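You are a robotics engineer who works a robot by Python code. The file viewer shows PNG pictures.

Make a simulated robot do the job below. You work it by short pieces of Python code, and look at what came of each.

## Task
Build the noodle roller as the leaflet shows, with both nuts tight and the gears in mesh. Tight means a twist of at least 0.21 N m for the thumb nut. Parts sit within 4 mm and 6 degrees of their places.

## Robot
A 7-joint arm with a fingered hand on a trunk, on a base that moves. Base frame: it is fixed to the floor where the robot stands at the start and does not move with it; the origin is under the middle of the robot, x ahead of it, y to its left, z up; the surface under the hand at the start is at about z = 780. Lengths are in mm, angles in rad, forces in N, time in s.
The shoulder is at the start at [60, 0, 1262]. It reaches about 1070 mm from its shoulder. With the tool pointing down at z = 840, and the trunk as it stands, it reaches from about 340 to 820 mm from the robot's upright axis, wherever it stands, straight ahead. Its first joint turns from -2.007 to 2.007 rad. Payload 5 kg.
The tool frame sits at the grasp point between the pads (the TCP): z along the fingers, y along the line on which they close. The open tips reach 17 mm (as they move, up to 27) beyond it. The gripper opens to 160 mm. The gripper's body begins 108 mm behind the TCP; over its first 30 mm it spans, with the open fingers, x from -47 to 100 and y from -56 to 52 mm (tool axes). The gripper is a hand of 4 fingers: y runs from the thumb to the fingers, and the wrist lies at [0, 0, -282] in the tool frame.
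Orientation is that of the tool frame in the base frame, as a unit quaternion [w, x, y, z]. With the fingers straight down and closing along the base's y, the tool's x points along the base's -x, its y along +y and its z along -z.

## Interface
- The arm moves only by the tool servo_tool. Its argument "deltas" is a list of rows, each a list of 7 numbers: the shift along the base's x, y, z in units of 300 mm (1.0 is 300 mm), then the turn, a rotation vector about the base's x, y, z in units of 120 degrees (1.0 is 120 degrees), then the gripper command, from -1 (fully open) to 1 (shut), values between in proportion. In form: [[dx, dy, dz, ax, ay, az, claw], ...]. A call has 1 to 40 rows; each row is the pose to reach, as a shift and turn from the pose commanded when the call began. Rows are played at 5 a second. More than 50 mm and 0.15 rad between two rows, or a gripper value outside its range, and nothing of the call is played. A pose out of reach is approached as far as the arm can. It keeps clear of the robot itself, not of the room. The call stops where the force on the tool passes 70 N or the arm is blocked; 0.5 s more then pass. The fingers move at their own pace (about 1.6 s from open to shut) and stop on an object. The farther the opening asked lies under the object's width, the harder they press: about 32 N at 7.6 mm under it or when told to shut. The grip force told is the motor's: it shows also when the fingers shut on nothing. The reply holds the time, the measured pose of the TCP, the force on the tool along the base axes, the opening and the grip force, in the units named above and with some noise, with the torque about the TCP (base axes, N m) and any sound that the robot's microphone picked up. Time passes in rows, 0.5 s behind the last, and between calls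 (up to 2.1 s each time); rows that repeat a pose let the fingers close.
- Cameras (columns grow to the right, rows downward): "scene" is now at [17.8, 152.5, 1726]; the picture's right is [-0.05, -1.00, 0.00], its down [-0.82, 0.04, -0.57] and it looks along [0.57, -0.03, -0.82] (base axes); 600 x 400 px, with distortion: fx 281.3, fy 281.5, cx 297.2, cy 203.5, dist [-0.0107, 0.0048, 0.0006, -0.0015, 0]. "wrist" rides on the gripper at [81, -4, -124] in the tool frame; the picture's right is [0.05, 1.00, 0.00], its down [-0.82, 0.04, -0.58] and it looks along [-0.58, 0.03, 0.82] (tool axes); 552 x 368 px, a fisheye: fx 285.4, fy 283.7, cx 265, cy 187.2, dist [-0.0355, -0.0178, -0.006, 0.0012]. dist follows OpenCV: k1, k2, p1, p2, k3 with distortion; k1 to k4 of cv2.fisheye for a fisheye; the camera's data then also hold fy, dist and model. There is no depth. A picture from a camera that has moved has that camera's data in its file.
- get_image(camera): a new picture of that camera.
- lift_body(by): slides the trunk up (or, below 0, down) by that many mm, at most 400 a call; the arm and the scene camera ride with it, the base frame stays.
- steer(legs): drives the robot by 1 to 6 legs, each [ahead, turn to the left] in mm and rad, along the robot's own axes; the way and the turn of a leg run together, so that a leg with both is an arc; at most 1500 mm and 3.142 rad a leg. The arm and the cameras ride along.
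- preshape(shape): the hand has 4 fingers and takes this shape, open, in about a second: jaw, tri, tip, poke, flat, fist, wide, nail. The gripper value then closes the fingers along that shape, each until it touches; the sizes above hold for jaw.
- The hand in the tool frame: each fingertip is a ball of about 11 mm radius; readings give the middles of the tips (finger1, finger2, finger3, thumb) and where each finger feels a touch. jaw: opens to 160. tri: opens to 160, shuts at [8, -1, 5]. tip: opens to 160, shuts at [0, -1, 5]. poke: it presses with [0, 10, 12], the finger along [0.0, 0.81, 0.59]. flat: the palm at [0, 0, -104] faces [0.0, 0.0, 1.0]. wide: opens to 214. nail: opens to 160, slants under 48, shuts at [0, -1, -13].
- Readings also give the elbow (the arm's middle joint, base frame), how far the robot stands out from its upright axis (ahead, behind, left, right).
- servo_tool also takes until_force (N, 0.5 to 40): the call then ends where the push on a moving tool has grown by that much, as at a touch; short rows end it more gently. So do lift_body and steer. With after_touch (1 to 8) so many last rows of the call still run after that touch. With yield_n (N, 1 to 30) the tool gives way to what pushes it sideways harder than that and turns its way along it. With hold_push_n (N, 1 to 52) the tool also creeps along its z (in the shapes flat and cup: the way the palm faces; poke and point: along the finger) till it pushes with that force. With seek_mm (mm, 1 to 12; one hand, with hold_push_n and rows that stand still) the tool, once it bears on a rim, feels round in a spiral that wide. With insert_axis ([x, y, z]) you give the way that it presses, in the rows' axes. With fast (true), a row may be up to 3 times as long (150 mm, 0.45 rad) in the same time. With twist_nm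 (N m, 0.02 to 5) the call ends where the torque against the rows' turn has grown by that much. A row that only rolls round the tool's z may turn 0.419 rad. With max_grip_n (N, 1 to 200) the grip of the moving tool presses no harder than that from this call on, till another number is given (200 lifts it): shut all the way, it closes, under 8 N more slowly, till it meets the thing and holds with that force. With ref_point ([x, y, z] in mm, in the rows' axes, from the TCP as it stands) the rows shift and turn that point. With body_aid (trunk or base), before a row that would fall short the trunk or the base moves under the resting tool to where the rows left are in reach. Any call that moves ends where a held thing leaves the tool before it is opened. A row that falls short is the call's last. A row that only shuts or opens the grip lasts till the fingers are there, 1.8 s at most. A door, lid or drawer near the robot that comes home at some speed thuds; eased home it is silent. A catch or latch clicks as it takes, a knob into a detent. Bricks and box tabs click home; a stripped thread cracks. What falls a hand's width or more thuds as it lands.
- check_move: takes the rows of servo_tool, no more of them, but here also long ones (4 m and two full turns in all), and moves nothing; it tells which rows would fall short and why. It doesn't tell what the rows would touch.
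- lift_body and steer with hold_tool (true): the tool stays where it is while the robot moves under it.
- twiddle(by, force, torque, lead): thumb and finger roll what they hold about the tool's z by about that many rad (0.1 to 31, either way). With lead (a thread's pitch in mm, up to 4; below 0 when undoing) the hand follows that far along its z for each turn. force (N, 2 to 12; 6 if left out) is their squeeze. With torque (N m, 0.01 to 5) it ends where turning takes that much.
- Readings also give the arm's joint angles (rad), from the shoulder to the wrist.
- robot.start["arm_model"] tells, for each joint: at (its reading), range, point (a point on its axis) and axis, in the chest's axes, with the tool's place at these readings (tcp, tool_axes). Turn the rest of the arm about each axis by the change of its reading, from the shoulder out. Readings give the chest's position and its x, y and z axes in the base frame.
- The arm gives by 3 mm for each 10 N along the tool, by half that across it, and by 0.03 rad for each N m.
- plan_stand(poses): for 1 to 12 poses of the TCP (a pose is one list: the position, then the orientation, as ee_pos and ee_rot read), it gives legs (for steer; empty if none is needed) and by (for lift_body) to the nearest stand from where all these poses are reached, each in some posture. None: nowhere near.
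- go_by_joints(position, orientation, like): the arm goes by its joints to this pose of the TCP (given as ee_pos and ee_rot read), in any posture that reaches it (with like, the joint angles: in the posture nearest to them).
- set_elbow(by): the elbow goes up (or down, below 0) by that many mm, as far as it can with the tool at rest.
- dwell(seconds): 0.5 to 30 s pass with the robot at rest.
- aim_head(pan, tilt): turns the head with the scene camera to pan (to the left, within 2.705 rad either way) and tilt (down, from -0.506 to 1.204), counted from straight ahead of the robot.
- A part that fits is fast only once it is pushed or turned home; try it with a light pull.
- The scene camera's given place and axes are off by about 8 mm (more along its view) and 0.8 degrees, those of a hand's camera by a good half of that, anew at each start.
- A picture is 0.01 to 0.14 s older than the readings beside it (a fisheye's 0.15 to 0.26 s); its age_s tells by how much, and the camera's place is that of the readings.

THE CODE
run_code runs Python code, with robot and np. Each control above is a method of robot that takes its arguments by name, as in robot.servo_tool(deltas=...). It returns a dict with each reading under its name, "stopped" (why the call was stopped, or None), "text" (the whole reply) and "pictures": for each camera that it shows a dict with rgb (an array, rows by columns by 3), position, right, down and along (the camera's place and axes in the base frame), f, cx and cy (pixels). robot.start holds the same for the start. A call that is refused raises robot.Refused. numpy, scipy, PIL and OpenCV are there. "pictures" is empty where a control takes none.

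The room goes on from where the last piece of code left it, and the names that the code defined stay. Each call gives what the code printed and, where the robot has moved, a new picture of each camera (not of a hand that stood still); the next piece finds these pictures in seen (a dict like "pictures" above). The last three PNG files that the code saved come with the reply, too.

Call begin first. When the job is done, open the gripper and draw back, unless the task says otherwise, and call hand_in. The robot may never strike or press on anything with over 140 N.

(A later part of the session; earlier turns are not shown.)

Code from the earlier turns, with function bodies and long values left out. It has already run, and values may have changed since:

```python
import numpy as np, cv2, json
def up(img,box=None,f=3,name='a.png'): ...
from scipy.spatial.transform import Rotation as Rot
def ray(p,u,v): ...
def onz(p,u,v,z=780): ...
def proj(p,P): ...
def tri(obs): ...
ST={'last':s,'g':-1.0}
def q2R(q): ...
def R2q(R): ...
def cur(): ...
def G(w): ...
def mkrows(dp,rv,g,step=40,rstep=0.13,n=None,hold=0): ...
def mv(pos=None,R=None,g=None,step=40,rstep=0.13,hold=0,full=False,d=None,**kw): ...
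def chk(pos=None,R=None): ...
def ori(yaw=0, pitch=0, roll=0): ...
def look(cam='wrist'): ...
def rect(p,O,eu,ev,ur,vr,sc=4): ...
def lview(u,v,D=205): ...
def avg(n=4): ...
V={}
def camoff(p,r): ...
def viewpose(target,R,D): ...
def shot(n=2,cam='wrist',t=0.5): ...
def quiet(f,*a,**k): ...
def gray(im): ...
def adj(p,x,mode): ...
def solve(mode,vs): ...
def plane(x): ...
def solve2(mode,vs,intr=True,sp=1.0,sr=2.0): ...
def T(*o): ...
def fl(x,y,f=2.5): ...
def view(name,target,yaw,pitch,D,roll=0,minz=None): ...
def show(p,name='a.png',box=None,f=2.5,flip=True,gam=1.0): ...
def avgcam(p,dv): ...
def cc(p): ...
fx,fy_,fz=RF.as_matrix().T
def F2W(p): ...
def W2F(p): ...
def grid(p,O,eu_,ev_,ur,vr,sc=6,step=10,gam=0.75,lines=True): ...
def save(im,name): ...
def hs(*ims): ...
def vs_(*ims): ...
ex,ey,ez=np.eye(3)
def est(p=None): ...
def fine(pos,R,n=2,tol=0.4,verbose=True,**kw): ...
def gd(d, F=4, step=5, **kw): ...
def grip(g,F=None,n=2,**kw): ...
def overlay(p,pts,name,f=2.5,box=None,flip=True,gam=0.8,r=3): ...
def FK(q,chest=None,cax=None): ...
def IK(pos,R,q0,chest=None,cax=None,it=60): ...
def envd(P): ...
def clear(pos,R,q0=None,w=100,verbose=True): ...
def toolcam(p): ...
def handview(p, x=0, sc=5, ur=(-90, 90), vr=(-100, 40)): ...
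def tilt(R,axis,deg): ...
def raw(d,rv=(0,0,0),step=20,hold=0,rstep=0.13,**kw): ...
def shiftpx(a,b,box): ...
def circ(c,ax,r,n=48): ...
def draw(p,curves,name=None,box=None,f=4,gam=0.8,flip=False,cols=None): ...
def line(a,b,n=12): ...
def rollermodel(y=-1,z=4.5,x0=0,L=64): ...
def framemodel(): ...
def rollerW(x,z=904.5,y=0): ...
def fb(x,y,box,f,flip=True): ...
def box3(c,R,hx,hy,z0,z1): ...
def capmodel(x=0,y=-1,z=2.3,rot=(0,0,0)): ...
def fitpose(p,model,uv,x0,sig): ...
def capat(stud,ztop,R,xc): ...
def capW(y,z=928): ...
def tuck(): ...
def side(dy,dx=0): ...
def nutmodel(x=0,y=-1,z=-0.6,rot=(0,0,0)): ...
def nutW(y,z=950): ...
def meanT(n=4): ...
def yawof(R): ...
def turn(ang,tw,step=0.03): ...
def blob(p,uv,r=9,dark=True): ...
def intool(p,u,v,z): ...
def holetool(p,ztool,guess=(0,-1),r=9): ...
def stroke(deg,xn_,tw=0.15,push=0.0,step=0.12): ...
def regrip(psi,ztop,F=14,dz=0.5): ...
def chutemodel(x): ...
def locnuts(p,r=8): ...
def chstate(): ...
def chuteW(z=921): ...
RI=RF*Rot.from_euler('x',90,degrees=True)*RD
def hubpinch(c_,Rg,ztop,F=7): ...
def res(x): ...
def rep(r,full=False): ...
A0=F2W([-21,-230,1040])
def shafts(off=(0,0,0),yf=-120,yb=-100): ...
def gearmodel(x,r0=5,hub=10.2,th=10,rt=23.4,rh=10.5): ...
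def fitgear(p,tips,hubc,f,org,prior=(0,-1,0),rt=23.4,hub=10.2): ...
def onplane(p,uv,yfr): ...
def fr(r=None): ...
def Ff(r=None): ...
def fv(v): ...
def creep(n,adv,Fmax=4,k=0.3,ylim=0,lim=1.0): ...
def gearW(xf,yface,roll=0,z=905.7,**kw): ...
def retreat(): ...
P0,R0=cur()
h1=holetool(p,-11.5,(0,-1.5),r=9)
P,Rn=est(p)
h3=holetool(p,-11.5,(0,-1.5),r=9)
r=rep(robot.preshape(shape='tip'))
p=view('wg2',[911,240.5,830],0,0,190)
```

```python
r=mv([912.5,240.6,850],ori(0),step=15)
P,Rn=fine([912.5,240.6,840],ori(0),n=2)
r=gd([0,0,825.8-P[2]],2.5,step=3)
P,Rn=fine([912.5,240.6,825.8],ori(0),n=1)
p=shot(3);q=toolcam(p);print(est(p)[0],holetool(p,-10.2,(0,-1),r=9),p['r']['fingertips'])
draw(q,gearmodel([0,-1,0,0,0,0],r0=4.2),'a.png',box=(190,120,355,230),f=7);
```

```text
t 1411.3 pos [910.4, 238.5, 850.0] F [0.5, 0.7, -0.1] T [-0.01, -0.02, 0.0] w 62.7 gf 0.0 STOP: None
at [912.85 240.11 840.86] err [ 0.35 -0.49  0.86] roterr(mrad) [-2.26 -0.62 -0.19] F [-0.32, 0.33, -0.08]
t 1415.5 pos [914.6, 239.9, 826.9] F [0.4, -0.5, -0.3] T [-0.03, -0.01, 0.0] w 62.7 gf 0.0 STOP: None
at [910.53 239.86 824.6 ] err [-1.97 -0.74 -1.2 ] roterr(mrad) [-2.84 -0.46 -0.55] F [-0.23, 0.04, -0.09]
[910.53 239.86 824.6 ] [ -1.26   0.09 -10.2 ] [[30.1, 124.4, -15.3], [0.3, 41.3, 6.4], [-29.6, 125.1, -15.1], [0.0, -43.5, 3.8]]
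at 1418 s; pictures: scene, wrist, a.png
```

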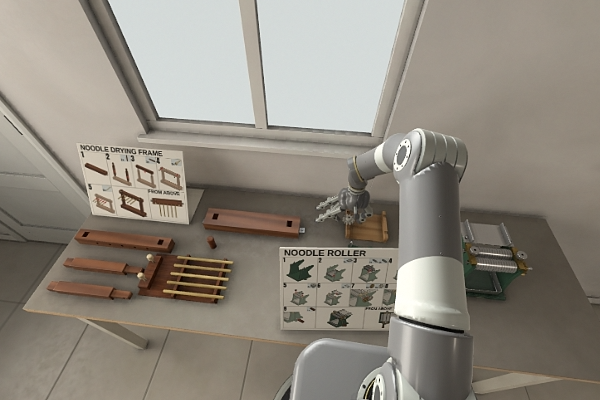

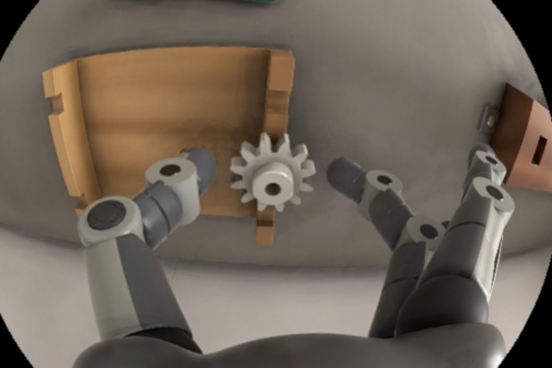

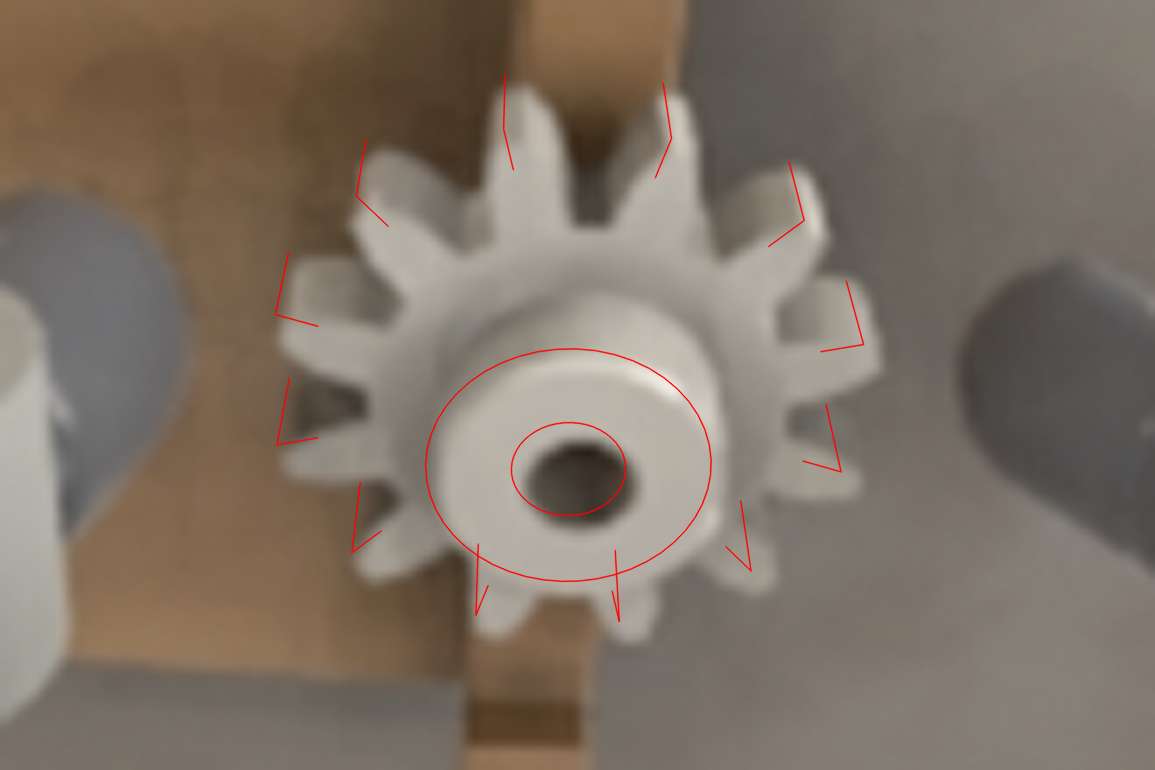

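```python
raw([1.0,0.6,0.8],hold=1)
p=shot(2);print(est(p)[0],holetool(p,-10.2,(0,-1),r=9))
r=grip(1,F=14,n=6)
p=shot(2);print(est(p)[0],holetool(p,-10.2,(0,-1),r=9),p['r']['mean force'])
r=raw([0,0,9],step=3,hold=1)
p=shot(3);q=toolcam(p);print(est(p)[0],holetool(p,-10.2,(0,-1),r=9),p['r']['fingertips'],p['r']['grip_width'],p['r']['touch'])
draw(q,gearmodel([0,-0.5,0,0,0,0],r0=4.2),'a.png',box=(215,120,330,220),f=9);
draw(q,[],'b.png',box=(215,120,330,220),f=9);
```

```text
[912.83 241.84 825.19] [  0.38  -1.13 -10.2 ]
t 1421.1 pos [912.1, 242.4, 825.2] F [-0.5, 0.5, 0.0] T [0.02, 0.02, 0.0] w 40.0 gf 6.1 STOP: None
   extra {'mean force': [0.15, -0.12, 0.06], 'touch': [None, [1.2, 22.5, 6.7], None, [2.2, -24.2, 3.7]]}
   tips [[29.9, 96.3, 3.9], [0.7, 30.3, 6.1], [-30.7, 96.9, 4.1], [-0.1, -33.0, 4.0]] {'touch': [None, [1.2, 22.5, 6.7], None, [2.2, -24.2, 3.7]]}
[912.83 241.84 825.09] [  0.57   0.08 -10.2 ] [-0.02, 0.21, -0.35]
[910.78 242.37 834.23] [  0.56   0.09 -10.2 ] [[30.7, 94.4, 3.1], [0.7, 30.3, 6.1], [-30.7, 96.9, 4.1], [-0.1, -33.0, 4.0]] 40.0 [None, [0.9, 23.2, 5.7], None, [2.0, -24.4, 4.2]]
at 1423 s; pictures: scene, wrist, a.png, b.png
```

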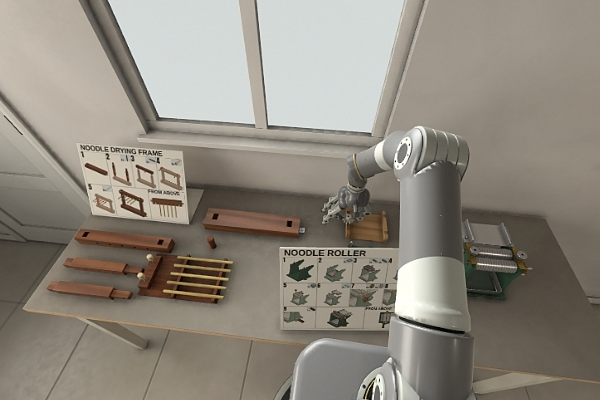

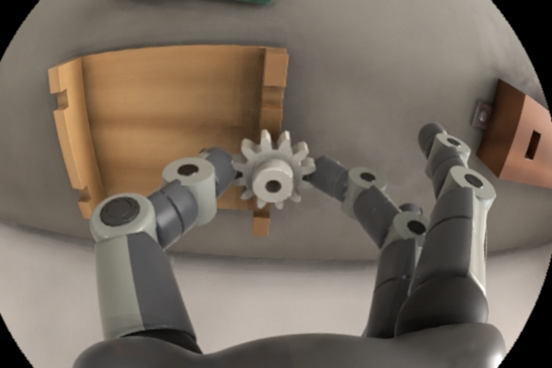

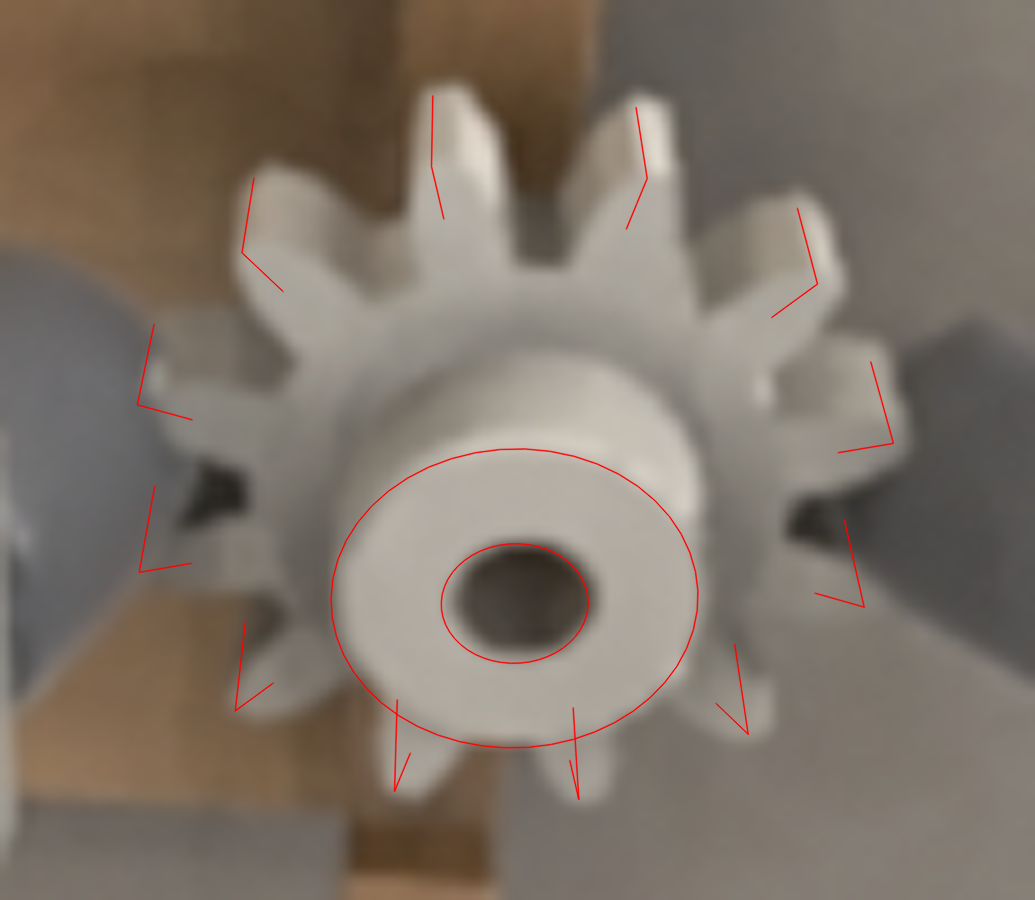

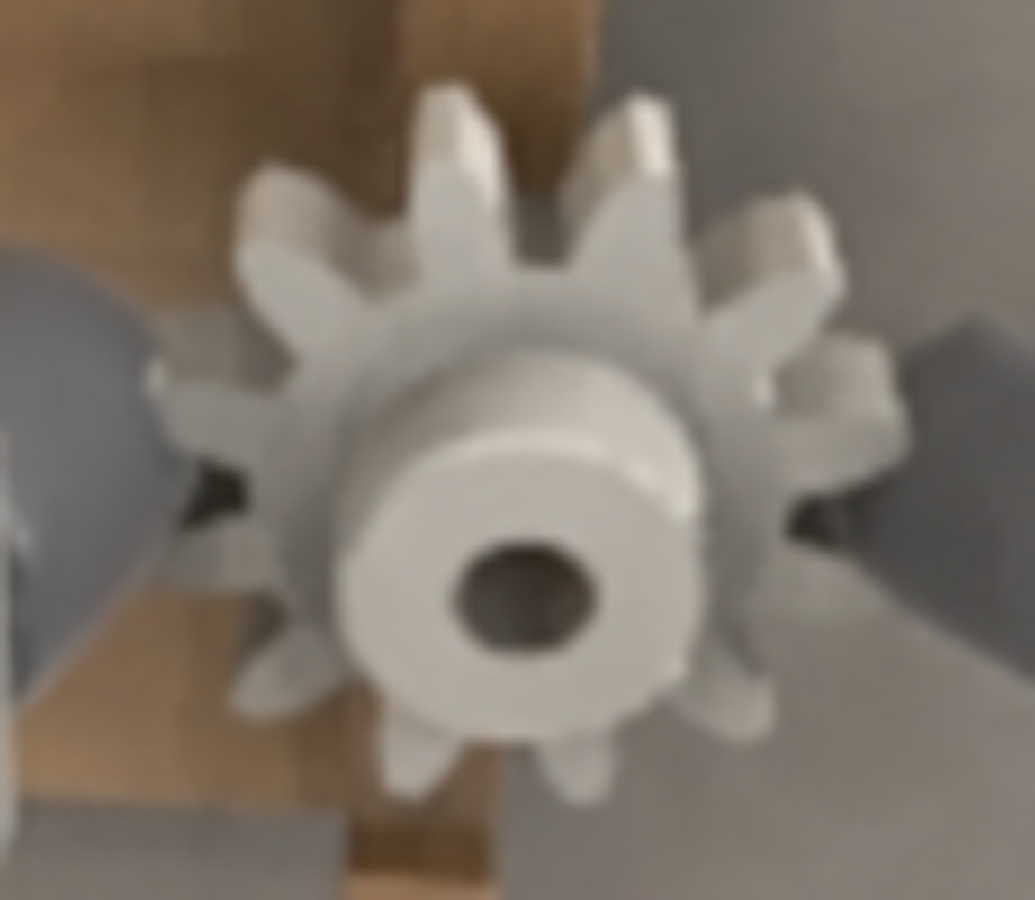

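```python
r=rep(robot.dwell(seconds=6));h=holetool(look(),-10.2,(0,0),r=9);print(h)
if abs(h[0]-0.56)<0.7 and r['gripper_force']>11:
    r=mv(d=[0,0,70],step=20)
    r=mv([880,230,1130],ori(0),step=30)
    r=mv([655,200,1195],ori(0),step=30)
    print(holetool(look(),-10.2,(0,0),r=9))
    x,y,hd=ST['last']['robot x, y, heading']
    r=side(-310-y,160-x)
    print(holetool(look(),-10.2,(0,0),r=9),r['joint angles'])
```

```text
t 1429.1 pos [910.2, 242.3, 833.8] F [0.2, -0.2, -0.2] T [0.02, -0.02, 0.01] w 40.0 gf 5.9 STOP: None
   extra {'mean force': [0.03, -0.07, -0.16], 'touch': [None, [0.8, 23.4, 6.2], None, [1.5, -24.0, 4.5]]}
[  0.56   0.09 -10.2 ]
at 1429 s; pictures: scene, wrist
```

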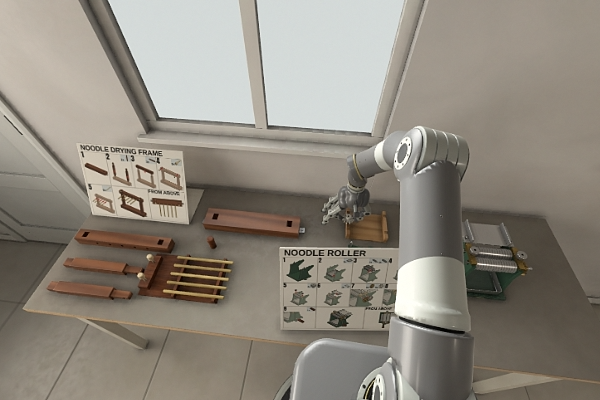

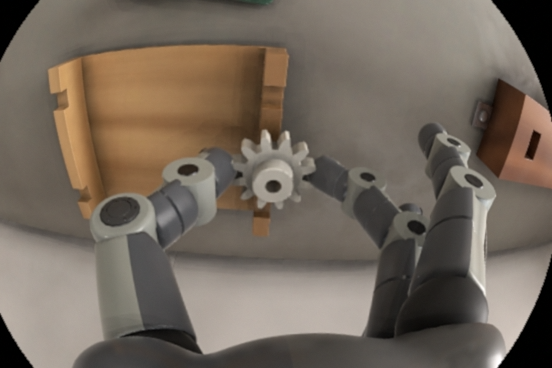

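```python
r=raw([1.5,-1,-7.5],step=3,hold=1)
r=grip(1,F=13,n=5)
r=rep(robot.dwell(seconds=2));h=holetool(look(),-10.2,(0,0),r=9);print(h)
```

```text
t 1431.1 pos [912.8, 240.5, 827.4] F [-0.1, -0.3, 0.0] T [0.0, 0.01, 0.01] w 40.0 gf 5.9 STOP: None
   extra {'mean force': [-0.15, -0.23, -0.26], 'touch': [None, [0.9, 23.1, 6.3], None, [2.2, -23.4, 4.0]]}
   tips [[30.7, 94.4, 3.1], [0.7, 30.3, 6.1], [-30.7, 96.9, 4.1], [-0.1, -33.0, 4.0]] {'touch': [None, [0.9, 23.1, 6.3], None, [2.2, -23.4, 4.0]]}
t 1433.1 pos [912.8, 240.5, 827.4] F [1.0, 0.6, -0.5] T [-0.01, -0.01, 0.0] w 39.9 gf 5.6 STOP: None
   extra {'mean force': [-0.19, -0.08, -0.08], 'touch': [None, [0.7, 22.8, 6.4], None, [2.5, -23.6, 4.1]]}
[  0.55   0.08 -10.2 ]
at 1433 s; pictures: scene, wrist
```

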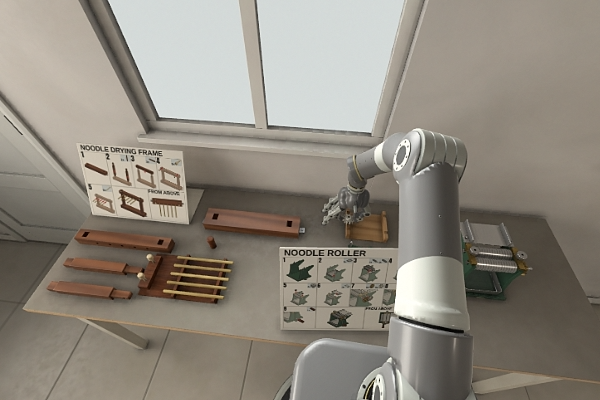

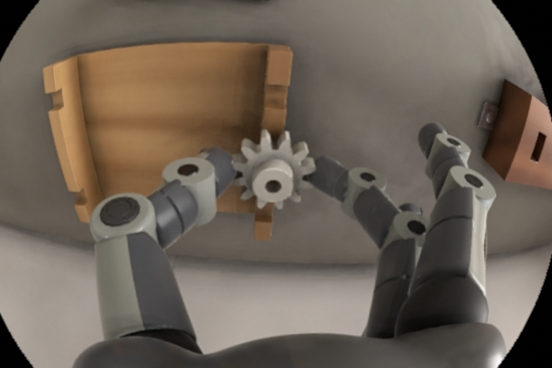

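```python
r=gd([0,0,-5],1.5,step=1)
r=grip(G(54),n=3)
p=shot(2);print(est(p)[0],holetool(p,-10.2,(0,-1),r=9))
r=grip(1,F=14,n=7)
r=rep(robot.dwell(seconds=1));h=holetool(look(),-10.2,(0,0),r=9);print(h)
r=raw([0,0,6],step=3,hold=1)
r=rep(robot.dwell(seconds=4));h=holetool(look(),-10.2,(0,0),r=9);print(h)
```

```text
t 1434.3 pos [914.1, 241.1, 826.3] F [0.1, -0.5, 0.8] T [0.02, -0.02, 0.01] w 39.7 gf 5.8 STOP: stopped in row 4: the force on the tool changed by as much as was asked; the commanded pose now lies on the row's line, as far along as the tool got
   extra {'touch': [None, [0.8, 23.1, 6.5], None, [3.1, -24.2, 3.5]], 'stopped in row 4': "the force on the tool changed by as much as was asked; the commanded pose now lies on the row's line, as far along as the tool got"}
t 1436.2 pos [914.2, 241.1, 826.0] F [-0.6, -0.7, 0.7] T [0.01, 0.01, 0.0] w 51.9 gf 0.0 STOP: None
   extra {'mean force': [0.05, -0.23, 0.24]}
   tips [[29.3, 124.7, -14.9], [0.0, 37.0, 7.6], [-30.1, 123.4, -12.8], [0.1, -39.6, 4.1]] {}
[914.13 241.12 825.46] [  0.55   0.05 -10.2 ]
t 1439.1 pos [914.2, 241.1, 826.0] F [-0.3, 0.3, -0.8] T [-0.02, -0.01, -0.03] w 38.9 gf 13.5 STOP: None
   extra {'mean force': [-0.07, -0.12, 0.08], 'touch': [None, [0.3, 24.0, 6.1], None, [0.1, -22.9, 3.9]]}
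   tips [[31.1, 99.2, 3.2], [0.4, 29.7, 6.4], [-29.2, 94.7, 4.2], [-0.1, -31.9, 3.6]] {'touch': [None, [0.3, 24.0, 6.1], None, [0.1, -22.9, 3.9]]}
t 1440.1 pos [914.2, 241.1, 825.9] F [-0.1, 0.5, 0.1] T [-0.01, -0.01, 0.01] w 38.9 gf 13.7 STOP: None
   extra {'mean force': [0.06, -0.03, 0.14], 'touch': [None, [-0.3, 23.6, 6.6], None, [-0.2, -23.5, 4.3]]}
[  0.02   0.95 -10.2 ]
t 1444.9 pos [912.2, 241.1, 831.2] F [-0.2, 0.1, -0.8] T [-0.01, -0.03, 0.0] w 38.9 gf 14.2 STOP: None
   extra {'mean force': [-0.1, 0.08, -0.22], 'touch': [None, [0.1, 24.1, 6.6], None, [0.1, -22.5, 3.2]]}
[  0.02   0.96 -10.2 ]
at 1445 s; pictures: scene, wrist
```

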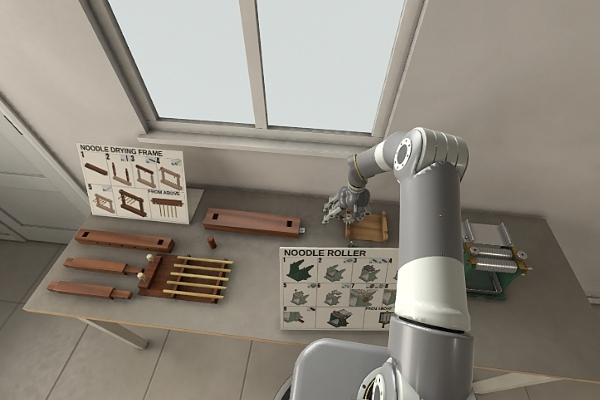

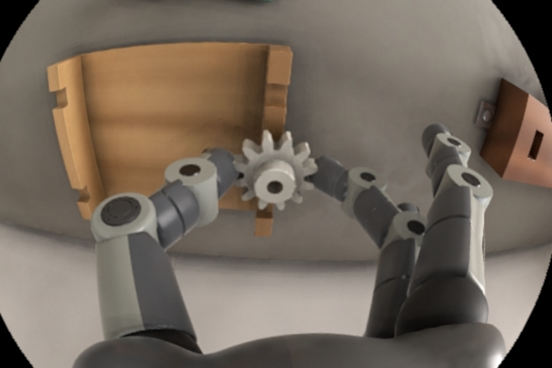

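```python
r=mv(d=[0,0,70],step=20)
r=mv([880,230,1130],ori(0),step=30)
r=mv([655,200,1195],ori(0),step=30)
print(holetool(look(),-10.2,(0,0),r=9))
x,y,hd=ST['last']['robot x, y, heading']
r=side(-310-y,160-x)
print(holetool(look(),-10.2,(0,0),r=9),r['joint angles'])
quiet(lambda:rep(robot.aim_head(pan=-0.1,tilt=0.9)))
```

```text
t 1446.2 pos [914.0, 241.1, 903.0] F [0.1, 0.3, -0.5] T [0.04, 0.03, -0.03] w 38.9 gf 13.7 STOP: None
   extra {'touch': [None, [0.3, 23.7, 6.5], None, [0.3, -22.7, 3.2]]}
t 1448.3 pos [880.6, 230.1, 1132.2] F [0.0, 0.2, 0.1] T [0.0, 0.02, 0.01] w 38.9 gf 14.6 STOP: None
   extra {'touch': [None, [0.8, 23.7, 7.4], None, [-0.7, -21.9, 4.3]]}
t 1450.3 pos [654.4, 200.3, 1190.3] F [0.7, -0.2, -0.4] T [0.0, 0.0, -0.01] w 38.9 gf 14.0 STOP: None
   extra {'touch': [None, [-0.2, 24.0, 5.9], None, [-0.3, -23.2, 3.6]]}
[ -0.09   0.93 -10.2 ]
t 1460.9 pos [596.4, -316.5, 1190.3] F [0.3, 0.3, -0.1] T [0.01, -0.01, -0.02] w 38.6 gf 13.5 STOP: None
   extra {'touch': [None, [-0.8, 24.2, 6.3], None, [-0.2, -23.2, 4.5]]}
[156.4, -323.3, -0.004]
[ -0.5    0.72 -10.2 ] [0.311, -0.033, 0.33, 2.171, -0.318, 1.175, -1.923]
at 1462 s; pictures: scene, wrist
```

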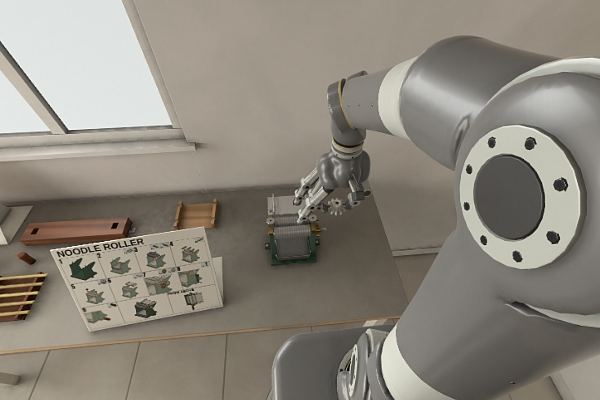

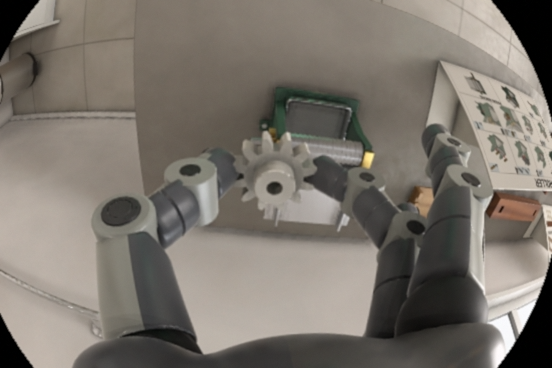

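```python
def deploy(Rfin,Aend):
    r=rep(robot.lift_body(by=1162-ST['last']['chest position'][2]))
    p0,R0=cur()
    Rh=Rot.from_rotvec((RI*R0.inv()).as_rotvec()*0.4)*R0
    r=mv(p0+(A0-p0)*0.4,Rh,step=20,rstep=0.08);print(r['joint angles'],r['elbow'])
    r=rep(robot.set_elbow(by=-110));print(r['joint angles'],r['elbow'])
    r=mv(A0,Rfin,step=20,rstep=0.08);print(r['joint angles'],r['elbow'])
    r=mv(Aend,Rfin,step=20);print(r['joint angles'],r['elbow'])
RW=Rot.from_rotvec(fy_*np.radians(12))*RI
deploy(RW,F2W([21,-200,905.5]))
P,Rn=fine(F2W([21,-200,905.5]),RW)
p=shot(3);V['w1']=p;print(holetool(p,-10.2,(0,0),r=9),p['r']['fingertips'],p['r']['grip_width'])
draw(p,gearW(-20.7,-93,roll=3,z=905.3)+shafts((0,0,0.7)),'a.png',box=(205,45,340,220),f=6,gam=0.7);
draw(p,[],'b.png',box=(215,95,330,220),f=9,gam=0.8);
```

```text
t 1463.8 pos [597.8, -316.1, 1090.8] F [0.4, -0.3, -0.1] T [0.03, -0.01, 0.01] w 38.6 gf 13.6 STOP: None
   extra {'touch': [None, [-0.6, 23.6, 6.1], None, [0.4, -24.0, 3.5]]}
t 1466.4 pos [641.1, -366.9, 1068.2] F [-0.3, 0.5, -0.5] T [0.0, -0.01, 0.0] w 38.6 gf 14.5 STOP: None
   extra {'touch': [None, [-0.2, 24.1, 5.8], None, [0.3, -23.5, 3.4]]}
[0.621, 0.293, 0.187, 1.986, 0.133, 1.436, -2.731] [339.1, -401.4, 1521.4]
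t 1469.5 pos [642.2, -369.1, 1068.1] F [-0.8, -0.6, 0.0] T [0.01, 0.0, -0.04] w 38.6 gf 14.2 STOP: None
   extra {'touch': [None, [-0.5, 23.6, 6.0], None, [0.7, -22.8, 4.1]]}
[1.513, 0.866, 1.452, 1.986, -0.628, 1.306, -1.929] [273.4, -619.8, 1408.9]
t 1472.5 pos [712.5, -442.6, 1041.3] F [0.5, 0.6, -0.5] T [0.01, 0.01, -0.04] w 38.6 gf 13.5 STOP: None
   extra {'touch': [None, [-0.5, 24.1, 6.2], None, [0.3, -23.5, 4.7]]}
[1.351, 1.534, 1.234, 1.4, -0.492, 1.869, -2.279] [335.0, -694.5, 1165.6]
t 1474.5 pos [753.2, -413.7, 903.2] F [0.0, 0.3, -0.5] T [-0.05, -0.02, 0.0] w 38.6 gf 13.6 STOP: None
   extra {'touch': [None, [-0.5, 23.9, 5.3], None, [0.5, -23.3, 3.8]]}
[1.178, 1.744, 1.152, 1.157, -0.576, 1.873, -2.409] [394.3, -656.9, 1076.0]
at [ 755.5  -414.36  904.72] err [ 0.36 -0.17 -0.78] roterr(mrad) [-0.56  0.81  2.85] F [0.19, -0.09, -0.15]
[ -0.4   1.4 -10.2] [[29.4, 96.8, 4.4], [0.7, 28.5, 6.6], [-29.2, 94.7, 4.2], [-0.1, -31.9, 3.6]] 38.6
at 1478 s; pictures: scene, wrist, a.png, b.png
```

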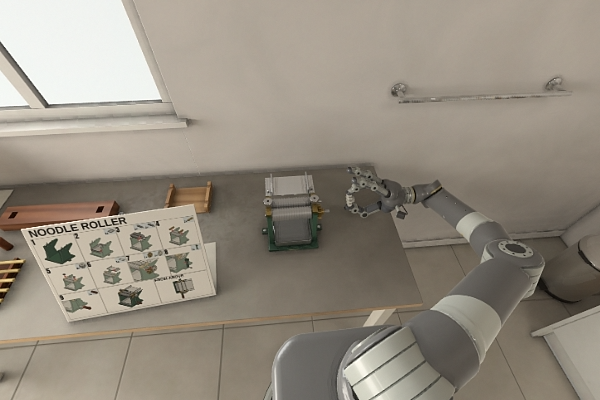

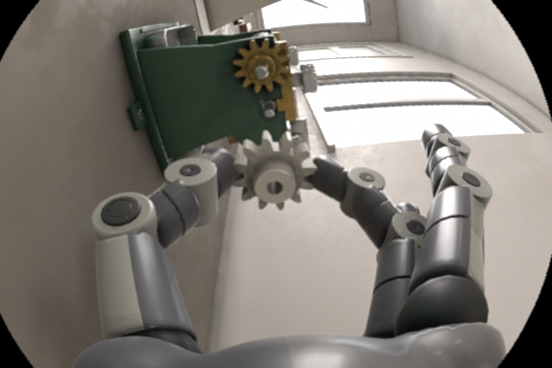

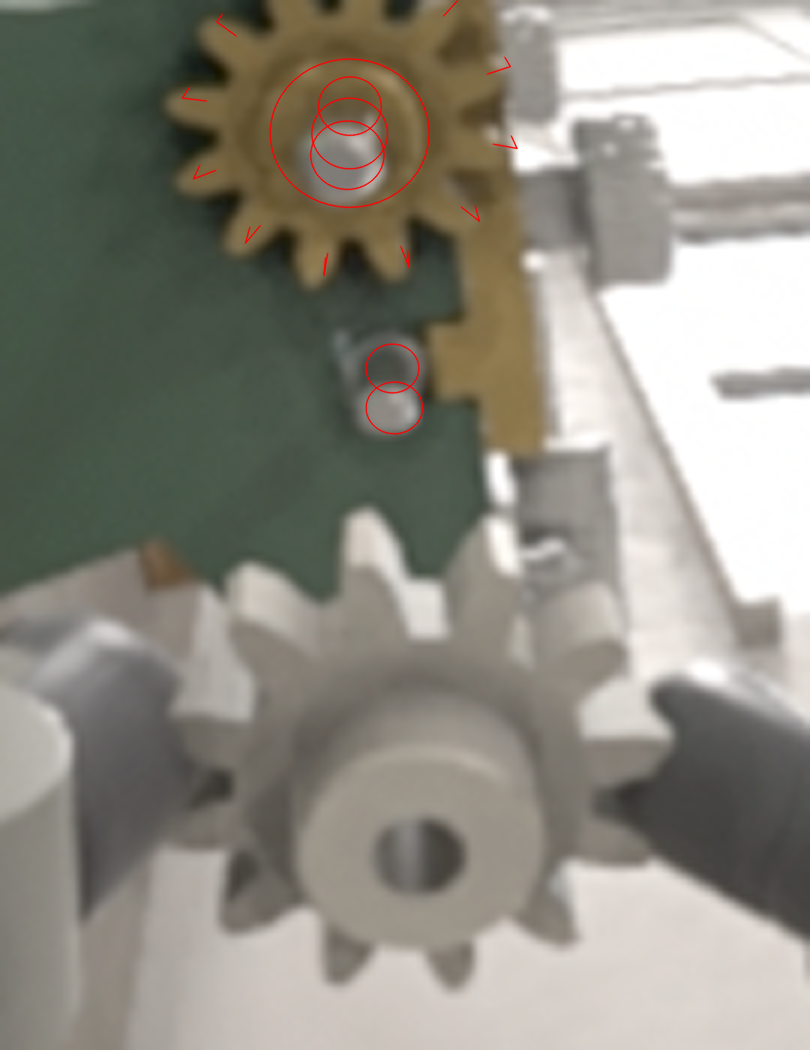

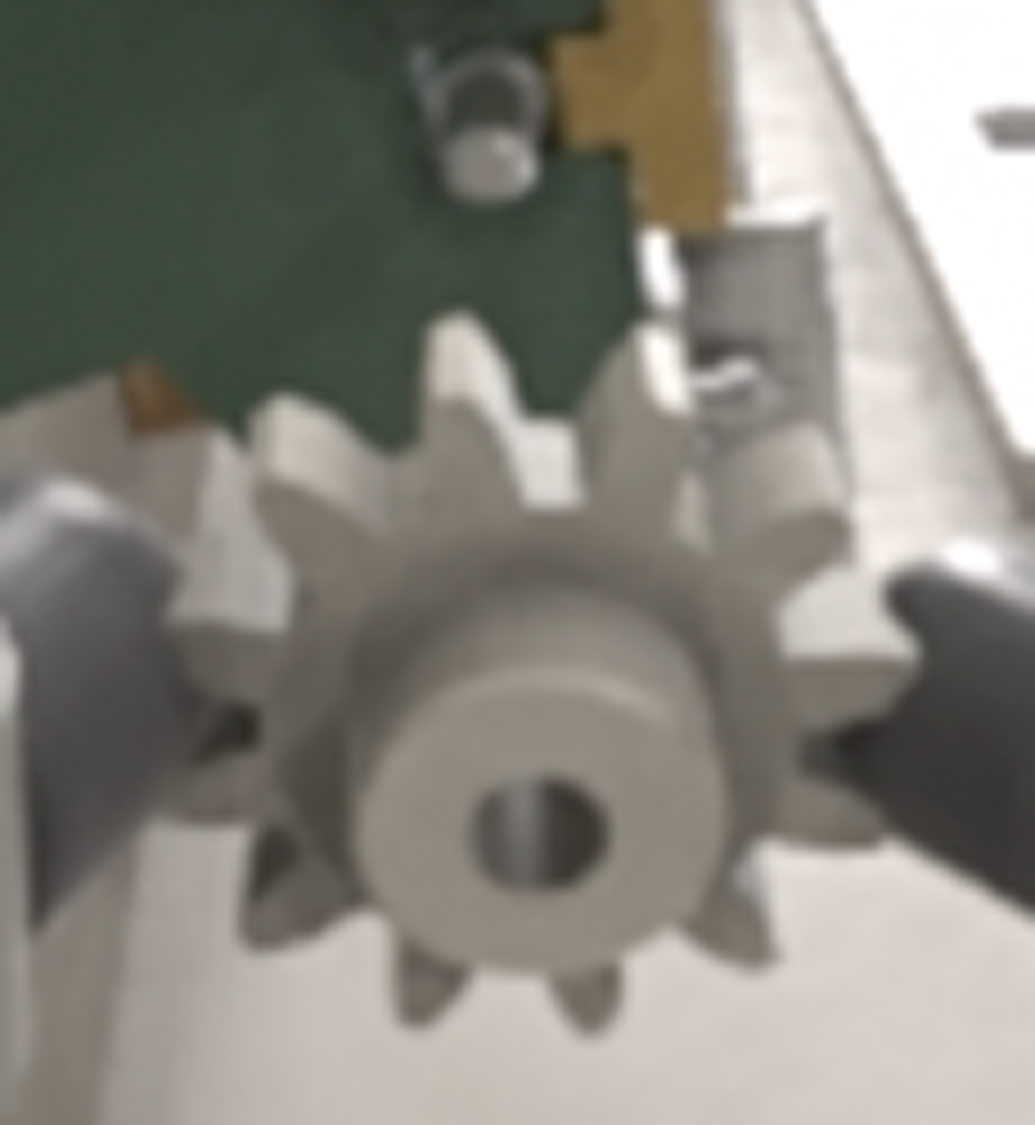

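```python
xw=fitgear(p,{15:(672,410),-15:(448,398),45:(842,520),-45:(255,484),75:(915,672),-75:(168,632),105:(882,830),-105:(168,805),135:(768,962),-135:(255,942),165:(595,1033),-165:(415,1024)},(540,831),9,[215,95])
uv=(np.array([489,166])+.5)/9-.5+[215,95]
print('back shaft end',onplane(p,uv,-100),onplane(p,uv,-102))
def phase(p,xf,yface,z=905.3,r=(17.5,22),color=None):
    # angle of the teeth (deg about +y frame, from +x frame), from the 12-fold pattern on a ring
    q=cc(p);a=np.radians(np.arange(0,360,1.));best=None
    img=p['rgb'].astype(np.float32);ch=img[...,0]-img[...,2] if color=='brass' else img.mean(2)
    vals=[]
    for rr in np.linspace(*r,6):
        pts_=np.array([F2W([xf+rr*np.cos(t),yface,z-rr*np.sin(t)]) for t in a]);uv=proj(q,pts_).astype(np.float32)
        vals.append(cv2.remap(ch,uv[None,:,0],uv[None,:,1],cv2.INTER_LINEAR)[0])
    v=np.mean(vals,0);out=[]
    for lo in(0,60,120,180,240,300):
        m=np.arange(lo-30,lo+30)%360;c_=np.sum((v[m]-v[m].mean())*np.exp(12j*a[m]));out.append((lo,round(np.degrees(np.angle(c_))/12%30,1),round(abs(c_)/60,1)))
    return out
print(phase(p,-20.7,-93,color='brass'))
save(grid(p,F2W([0,-93,0]),fx,ez,(-55,45),(870,945),sc=10,step=5,lines=True),'a.png')
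```

```text
gear [-0.51  0.9   0.34  0.29 -0.54 -0.09] rms 0.9
back shaft end [  21.27 -100.    904.01] [  20.55 -102.    904.09]
[(0, np.float64(23.0), np.float64(11.9)), (60, np.float64(19.1), np.float64(8.3)), (120, np.float64(14.4), np.float64(10.4)), (180, np.float64(14.2), np.float64(11.5)), (240, np.float64(18.6), np.float64(7.6)), (300, np.float64(22.8), np.float64(6.0))]
at 1478 s; pictures: a.png
```

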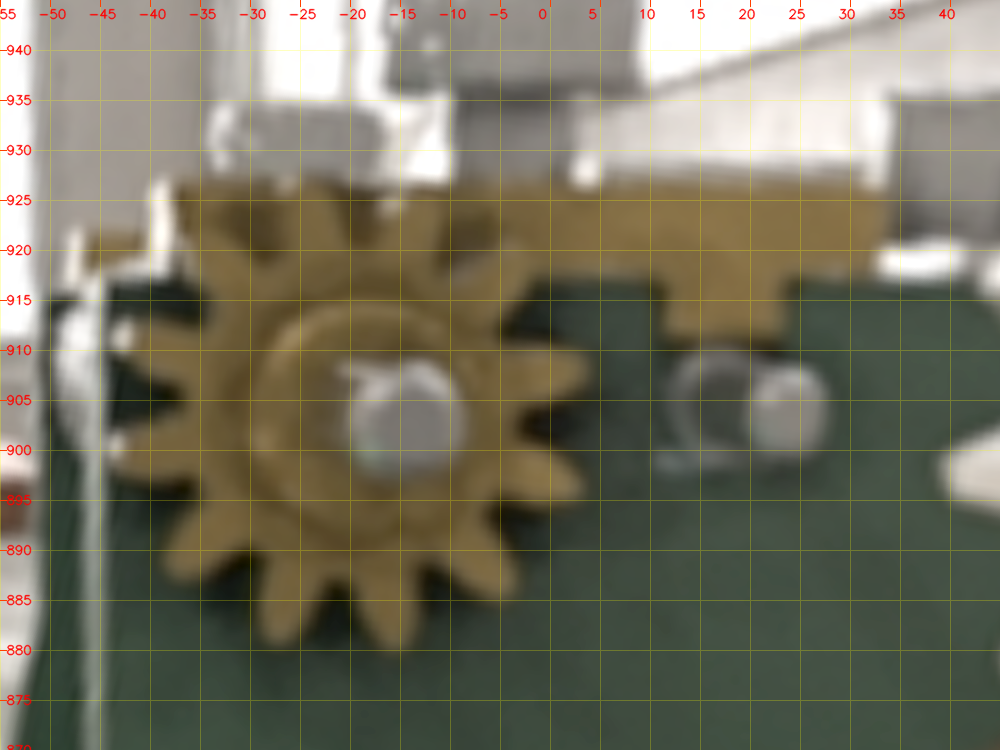

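```python
RW=Rot.from_rotvec(fy_*np.radians(11.3))*RI
P,Rn=fine(F2W([20.6,-176,903.8]),RW,n=2)
p=shot(3);V['w2']=p;P,Rn=est(p);print(W2F(P))
print(phase(p,-20.7,-93,z=904.5,color='brass'))
save(grid(p,F2W([0,-100.5,0]),fx,ez,(-10,45),(880,930),sc=16,step=5,lines=True),'a.png')
```

```text
at [ 755.91 -390.54  903.49] err [ 0.82 -0.36 -0.31] roterr(mrad) [0.82 4.28 4.98] F [-0.03, -0.18, 0.33]
[  21.37 -176.34  903.49]
[(0, np.float64(19.6), np.float64(11.7)), (60, np.float64(17.8), np.float64(10.1)), (120, np.float64(16.9), np.float64(10.7)), (180, np.float64(17.8), np.float64(12.0)), (240, np.float64(19.4), np.float64(7.7)), (300, np.float64(19.3), np.float64(5.3))]
at 1481 s; pictures: scene, wrist, a.png
```

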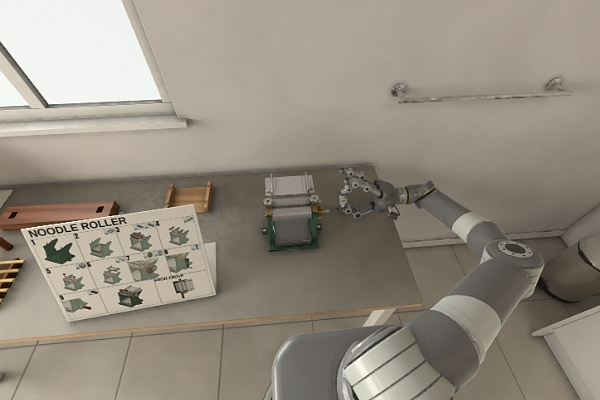

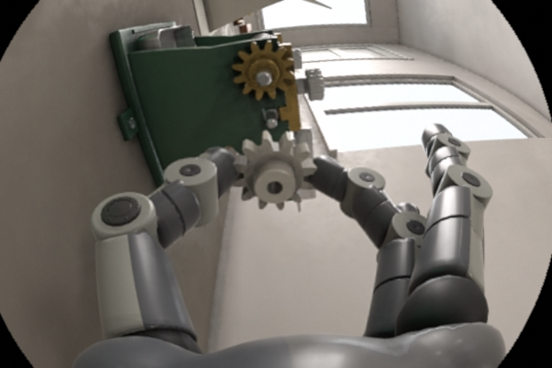

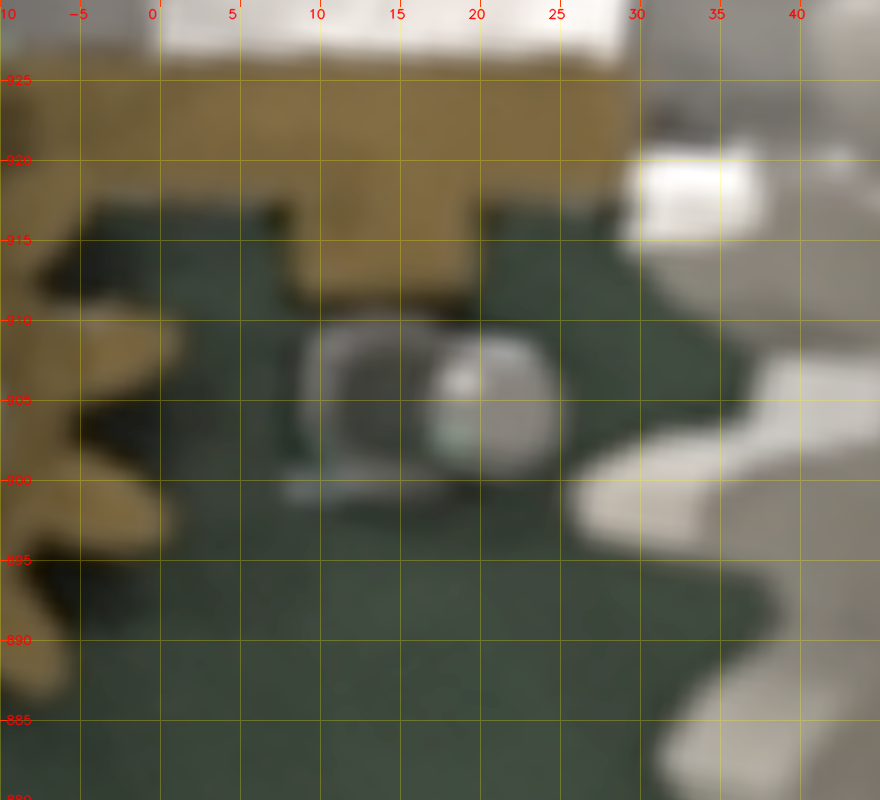

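```python
r=mv(F2W([20.5,-122,903.9]),RW,step=12,until_force=4)
P,Rn=fine(F2W([20.5,-117,903.9]),RW,n=2)
r=robot.dwell(seconds=1);ST['last']=r;F0=np.array(r['mean force']);print(F0)
r=raw(fy_*10,step=1.5,until_force=2.5);print(fr(),r['stopped'])
p=shot(2);print(W2F(est(p)[0]),Ff(),p['r']['torque'])
draw(p,[],'a.png',box=(195,65,350,220),f=6,gam=0.7);
```

```text
t 1484.0 pos [756.9, -337.4, 902.6] F [0.2, 0.9, -0.3] T [-0.02, 0.01, 0.01] w 38.3 gf 13.9 STOP: None
   extra {'touch': [None, [0.1, 24.2, 5.7], None, [-0.3, -23.4, 4.2]]}
at [ 755.35 -331.77  903.37] err [-0.51 -0.58 -0.53] roterr(mrad) [3.46 5.06 6.81] F [-0.02, 0.16, 0.1]
[-0.07  0.01  0.  ]
frame pos [  21.5 -108.1  905.5] F [-0.9 -0.3 -0.3] stopped in row 7: the force on the tool changed by as much as was asked; the commanded pose now lies on the row's line, as far along as the tool got
[  21.67 -108.1   904.66] [-0.33 -0.12 -0.85] [-0.03, -0.03, 0.01]
at 1491 s; pictures: scene, wrist, a.png
```

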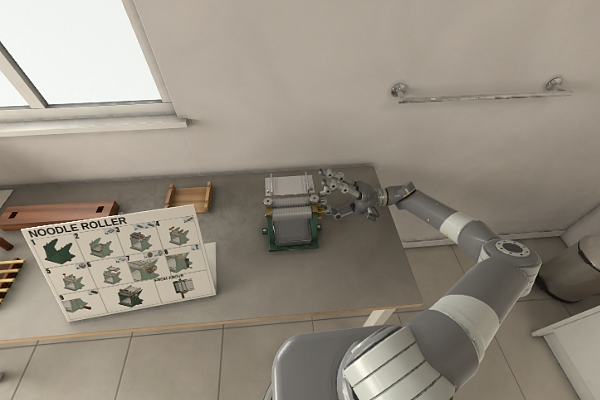

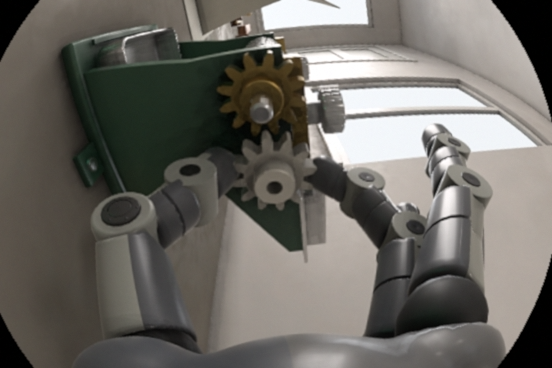

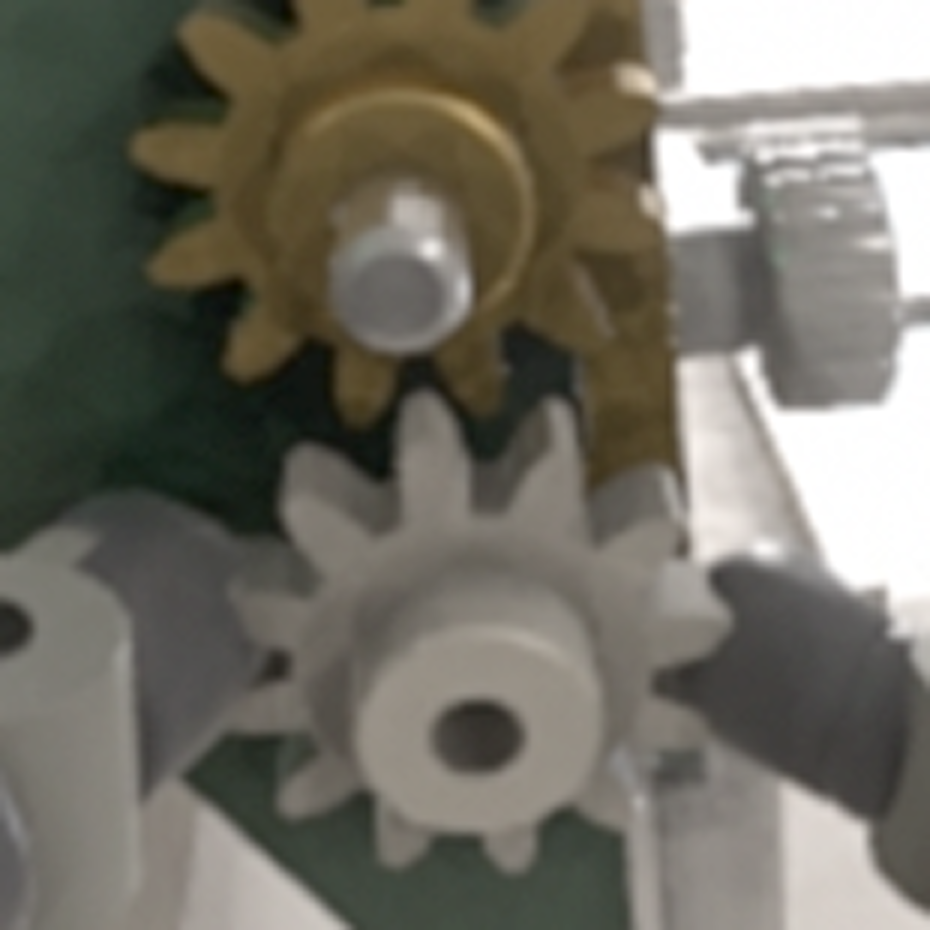

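```python
r=raw(fv([-0.6,0,-0.6]),hold=3);print(fr())
creep(9,1.2,ylim=-100.3,k=0.3,Fmax=3)
p=shot(2);print(W2F(est(p)[0]),Ff(),p['r']['torque'],p['r']['touch'])
draw(p,[],'a.png',box=(195,65,350,220),f=6,gam=0.7);
```

```text
frame pos [  21.5 -107.9  905.1] F [-0.1  0.2 -0.2]
[  21.1 -108.8  904.4] [ 0.1  0.5 -0.2] [0.04, 0.01, 0.02] 38.4 None
[  20.5 -105.9  903. ] [ 0.6 -0.1  0.1] [0.03, -0.01, 0.01] 38.4 None
[  20.9 -104.6  903.8] [ 0.6 -0.5  0.6] [0.01, -0.01, 0.0] 38.4 None
[  19.1 -103.6  903.9] [ 0.4 -0.   0.7] [0.02, 0.0, -0.01] 38.4 None
[  19.3 -101.4  904.5] [ 0.5 -0.3  0.6] [0.01, -0.06, -0.01] 38.4 None
[  21.3 -101.2  905.1] [ 0.5 -0.2 -0.6] [-0.02, -0.01, -0.01] 38.4 None
[ 20.3 -98.8 904.6] [ 0.1  0.2 -0.6] [0.01, 0.0, -0.04] 38.4 None
[ 20.58 -99.46 903.96] [ 0.21 -0.08 -0.3 ] [-0.01, 0.01, 0.04] [None, [0.1, 23.4, 5.7], None, [-0.6, -23.3, 4.0]]
at 1498 s; pictures: scene, wrist, a.png
```

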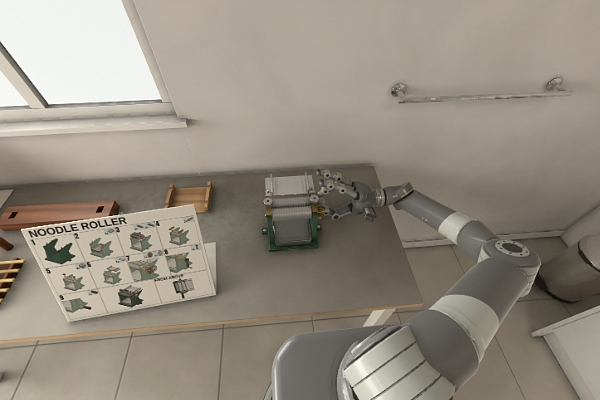

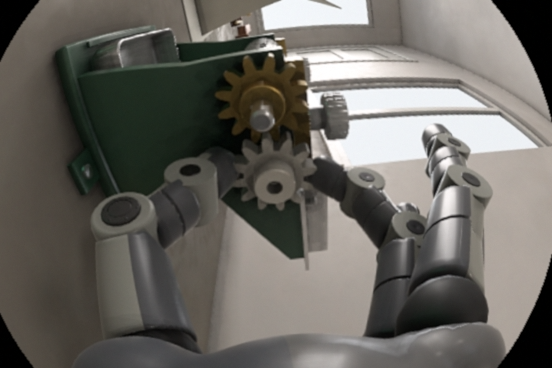

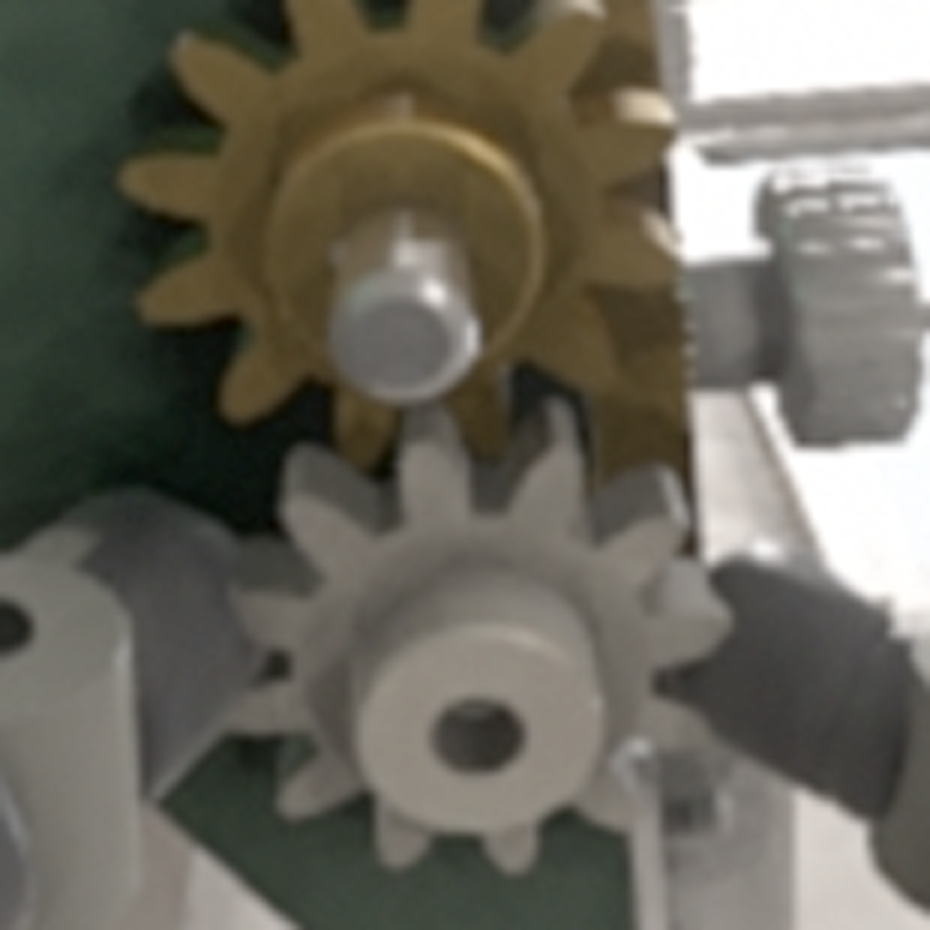

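```python
r=raw(-fy_*0.7,hold=1)
r=grip(G(58),n=3)
r=raw(-fy_*20,step=4,until_force=4);print(fr(),r['stopped'])
r=raw(-fy_*22,step=10,hold=1);print(fr(),r['stopped'])
r=grip(G(8),F=30,n=4)
P,Rn=fine(F2W([21,-138,905.2]),RW,n=2)
p=shot(3);V['w3']=p;print(W2F(est(p)[0]))
draw(p,gearW(21,-100,roll=11.3,z=904.6,r0=4.2),'a.png',box=(195,55,350,210),f=6,gam=0.7);
```

```text
t 1500.4 pos [756.7, -315.9, 905.5] F [0.4, 0.2, 0.8] T [0.02, 0.02, 0.0] w 57.3 gf 0.0 STOP: None
   extra {'mean force': [0.11, 0.12, -0.12]}
   tips [[30.6, 124.2, -15.3], [0.2, 38.9, 7.0], [-29.4, 123.5, -14.4], [-0.1, -42.0, 3.6]] {}
frame pos [  19.8 -117.3  906.4] F [ 0.1 -0.3 -0.3] None
frame pos [  21.2 -142.6  905.6] F [ 0.2  0.5 -0.4] None
t 1505.7 pos [756.2, -356.8, 905.6] F [-0.4, -0.1, 0.0] T [0.0, 0.01, 0.0] w 6.8 gf 0.0 STOP: None
   extra {'mean force': [0.07, 0.15, 0.08]}
   tips [[29.5, 121.0, -11.8], [0.1, 14.0, 7.0], [-29.4, 124.7, -14.9], [-0.5, -17.1, 4.6]] {}
at [ 756.9  -353.02  905.32] err [ 0.85 -0.82  0.12] roterr(mrad) [ 2.7  -0.39  1.24] F [0.08, -0.17, 0.15]
[  21.86 -138.81  905.32]
at 1509 s; pictures: scene, wrist, a.png
```

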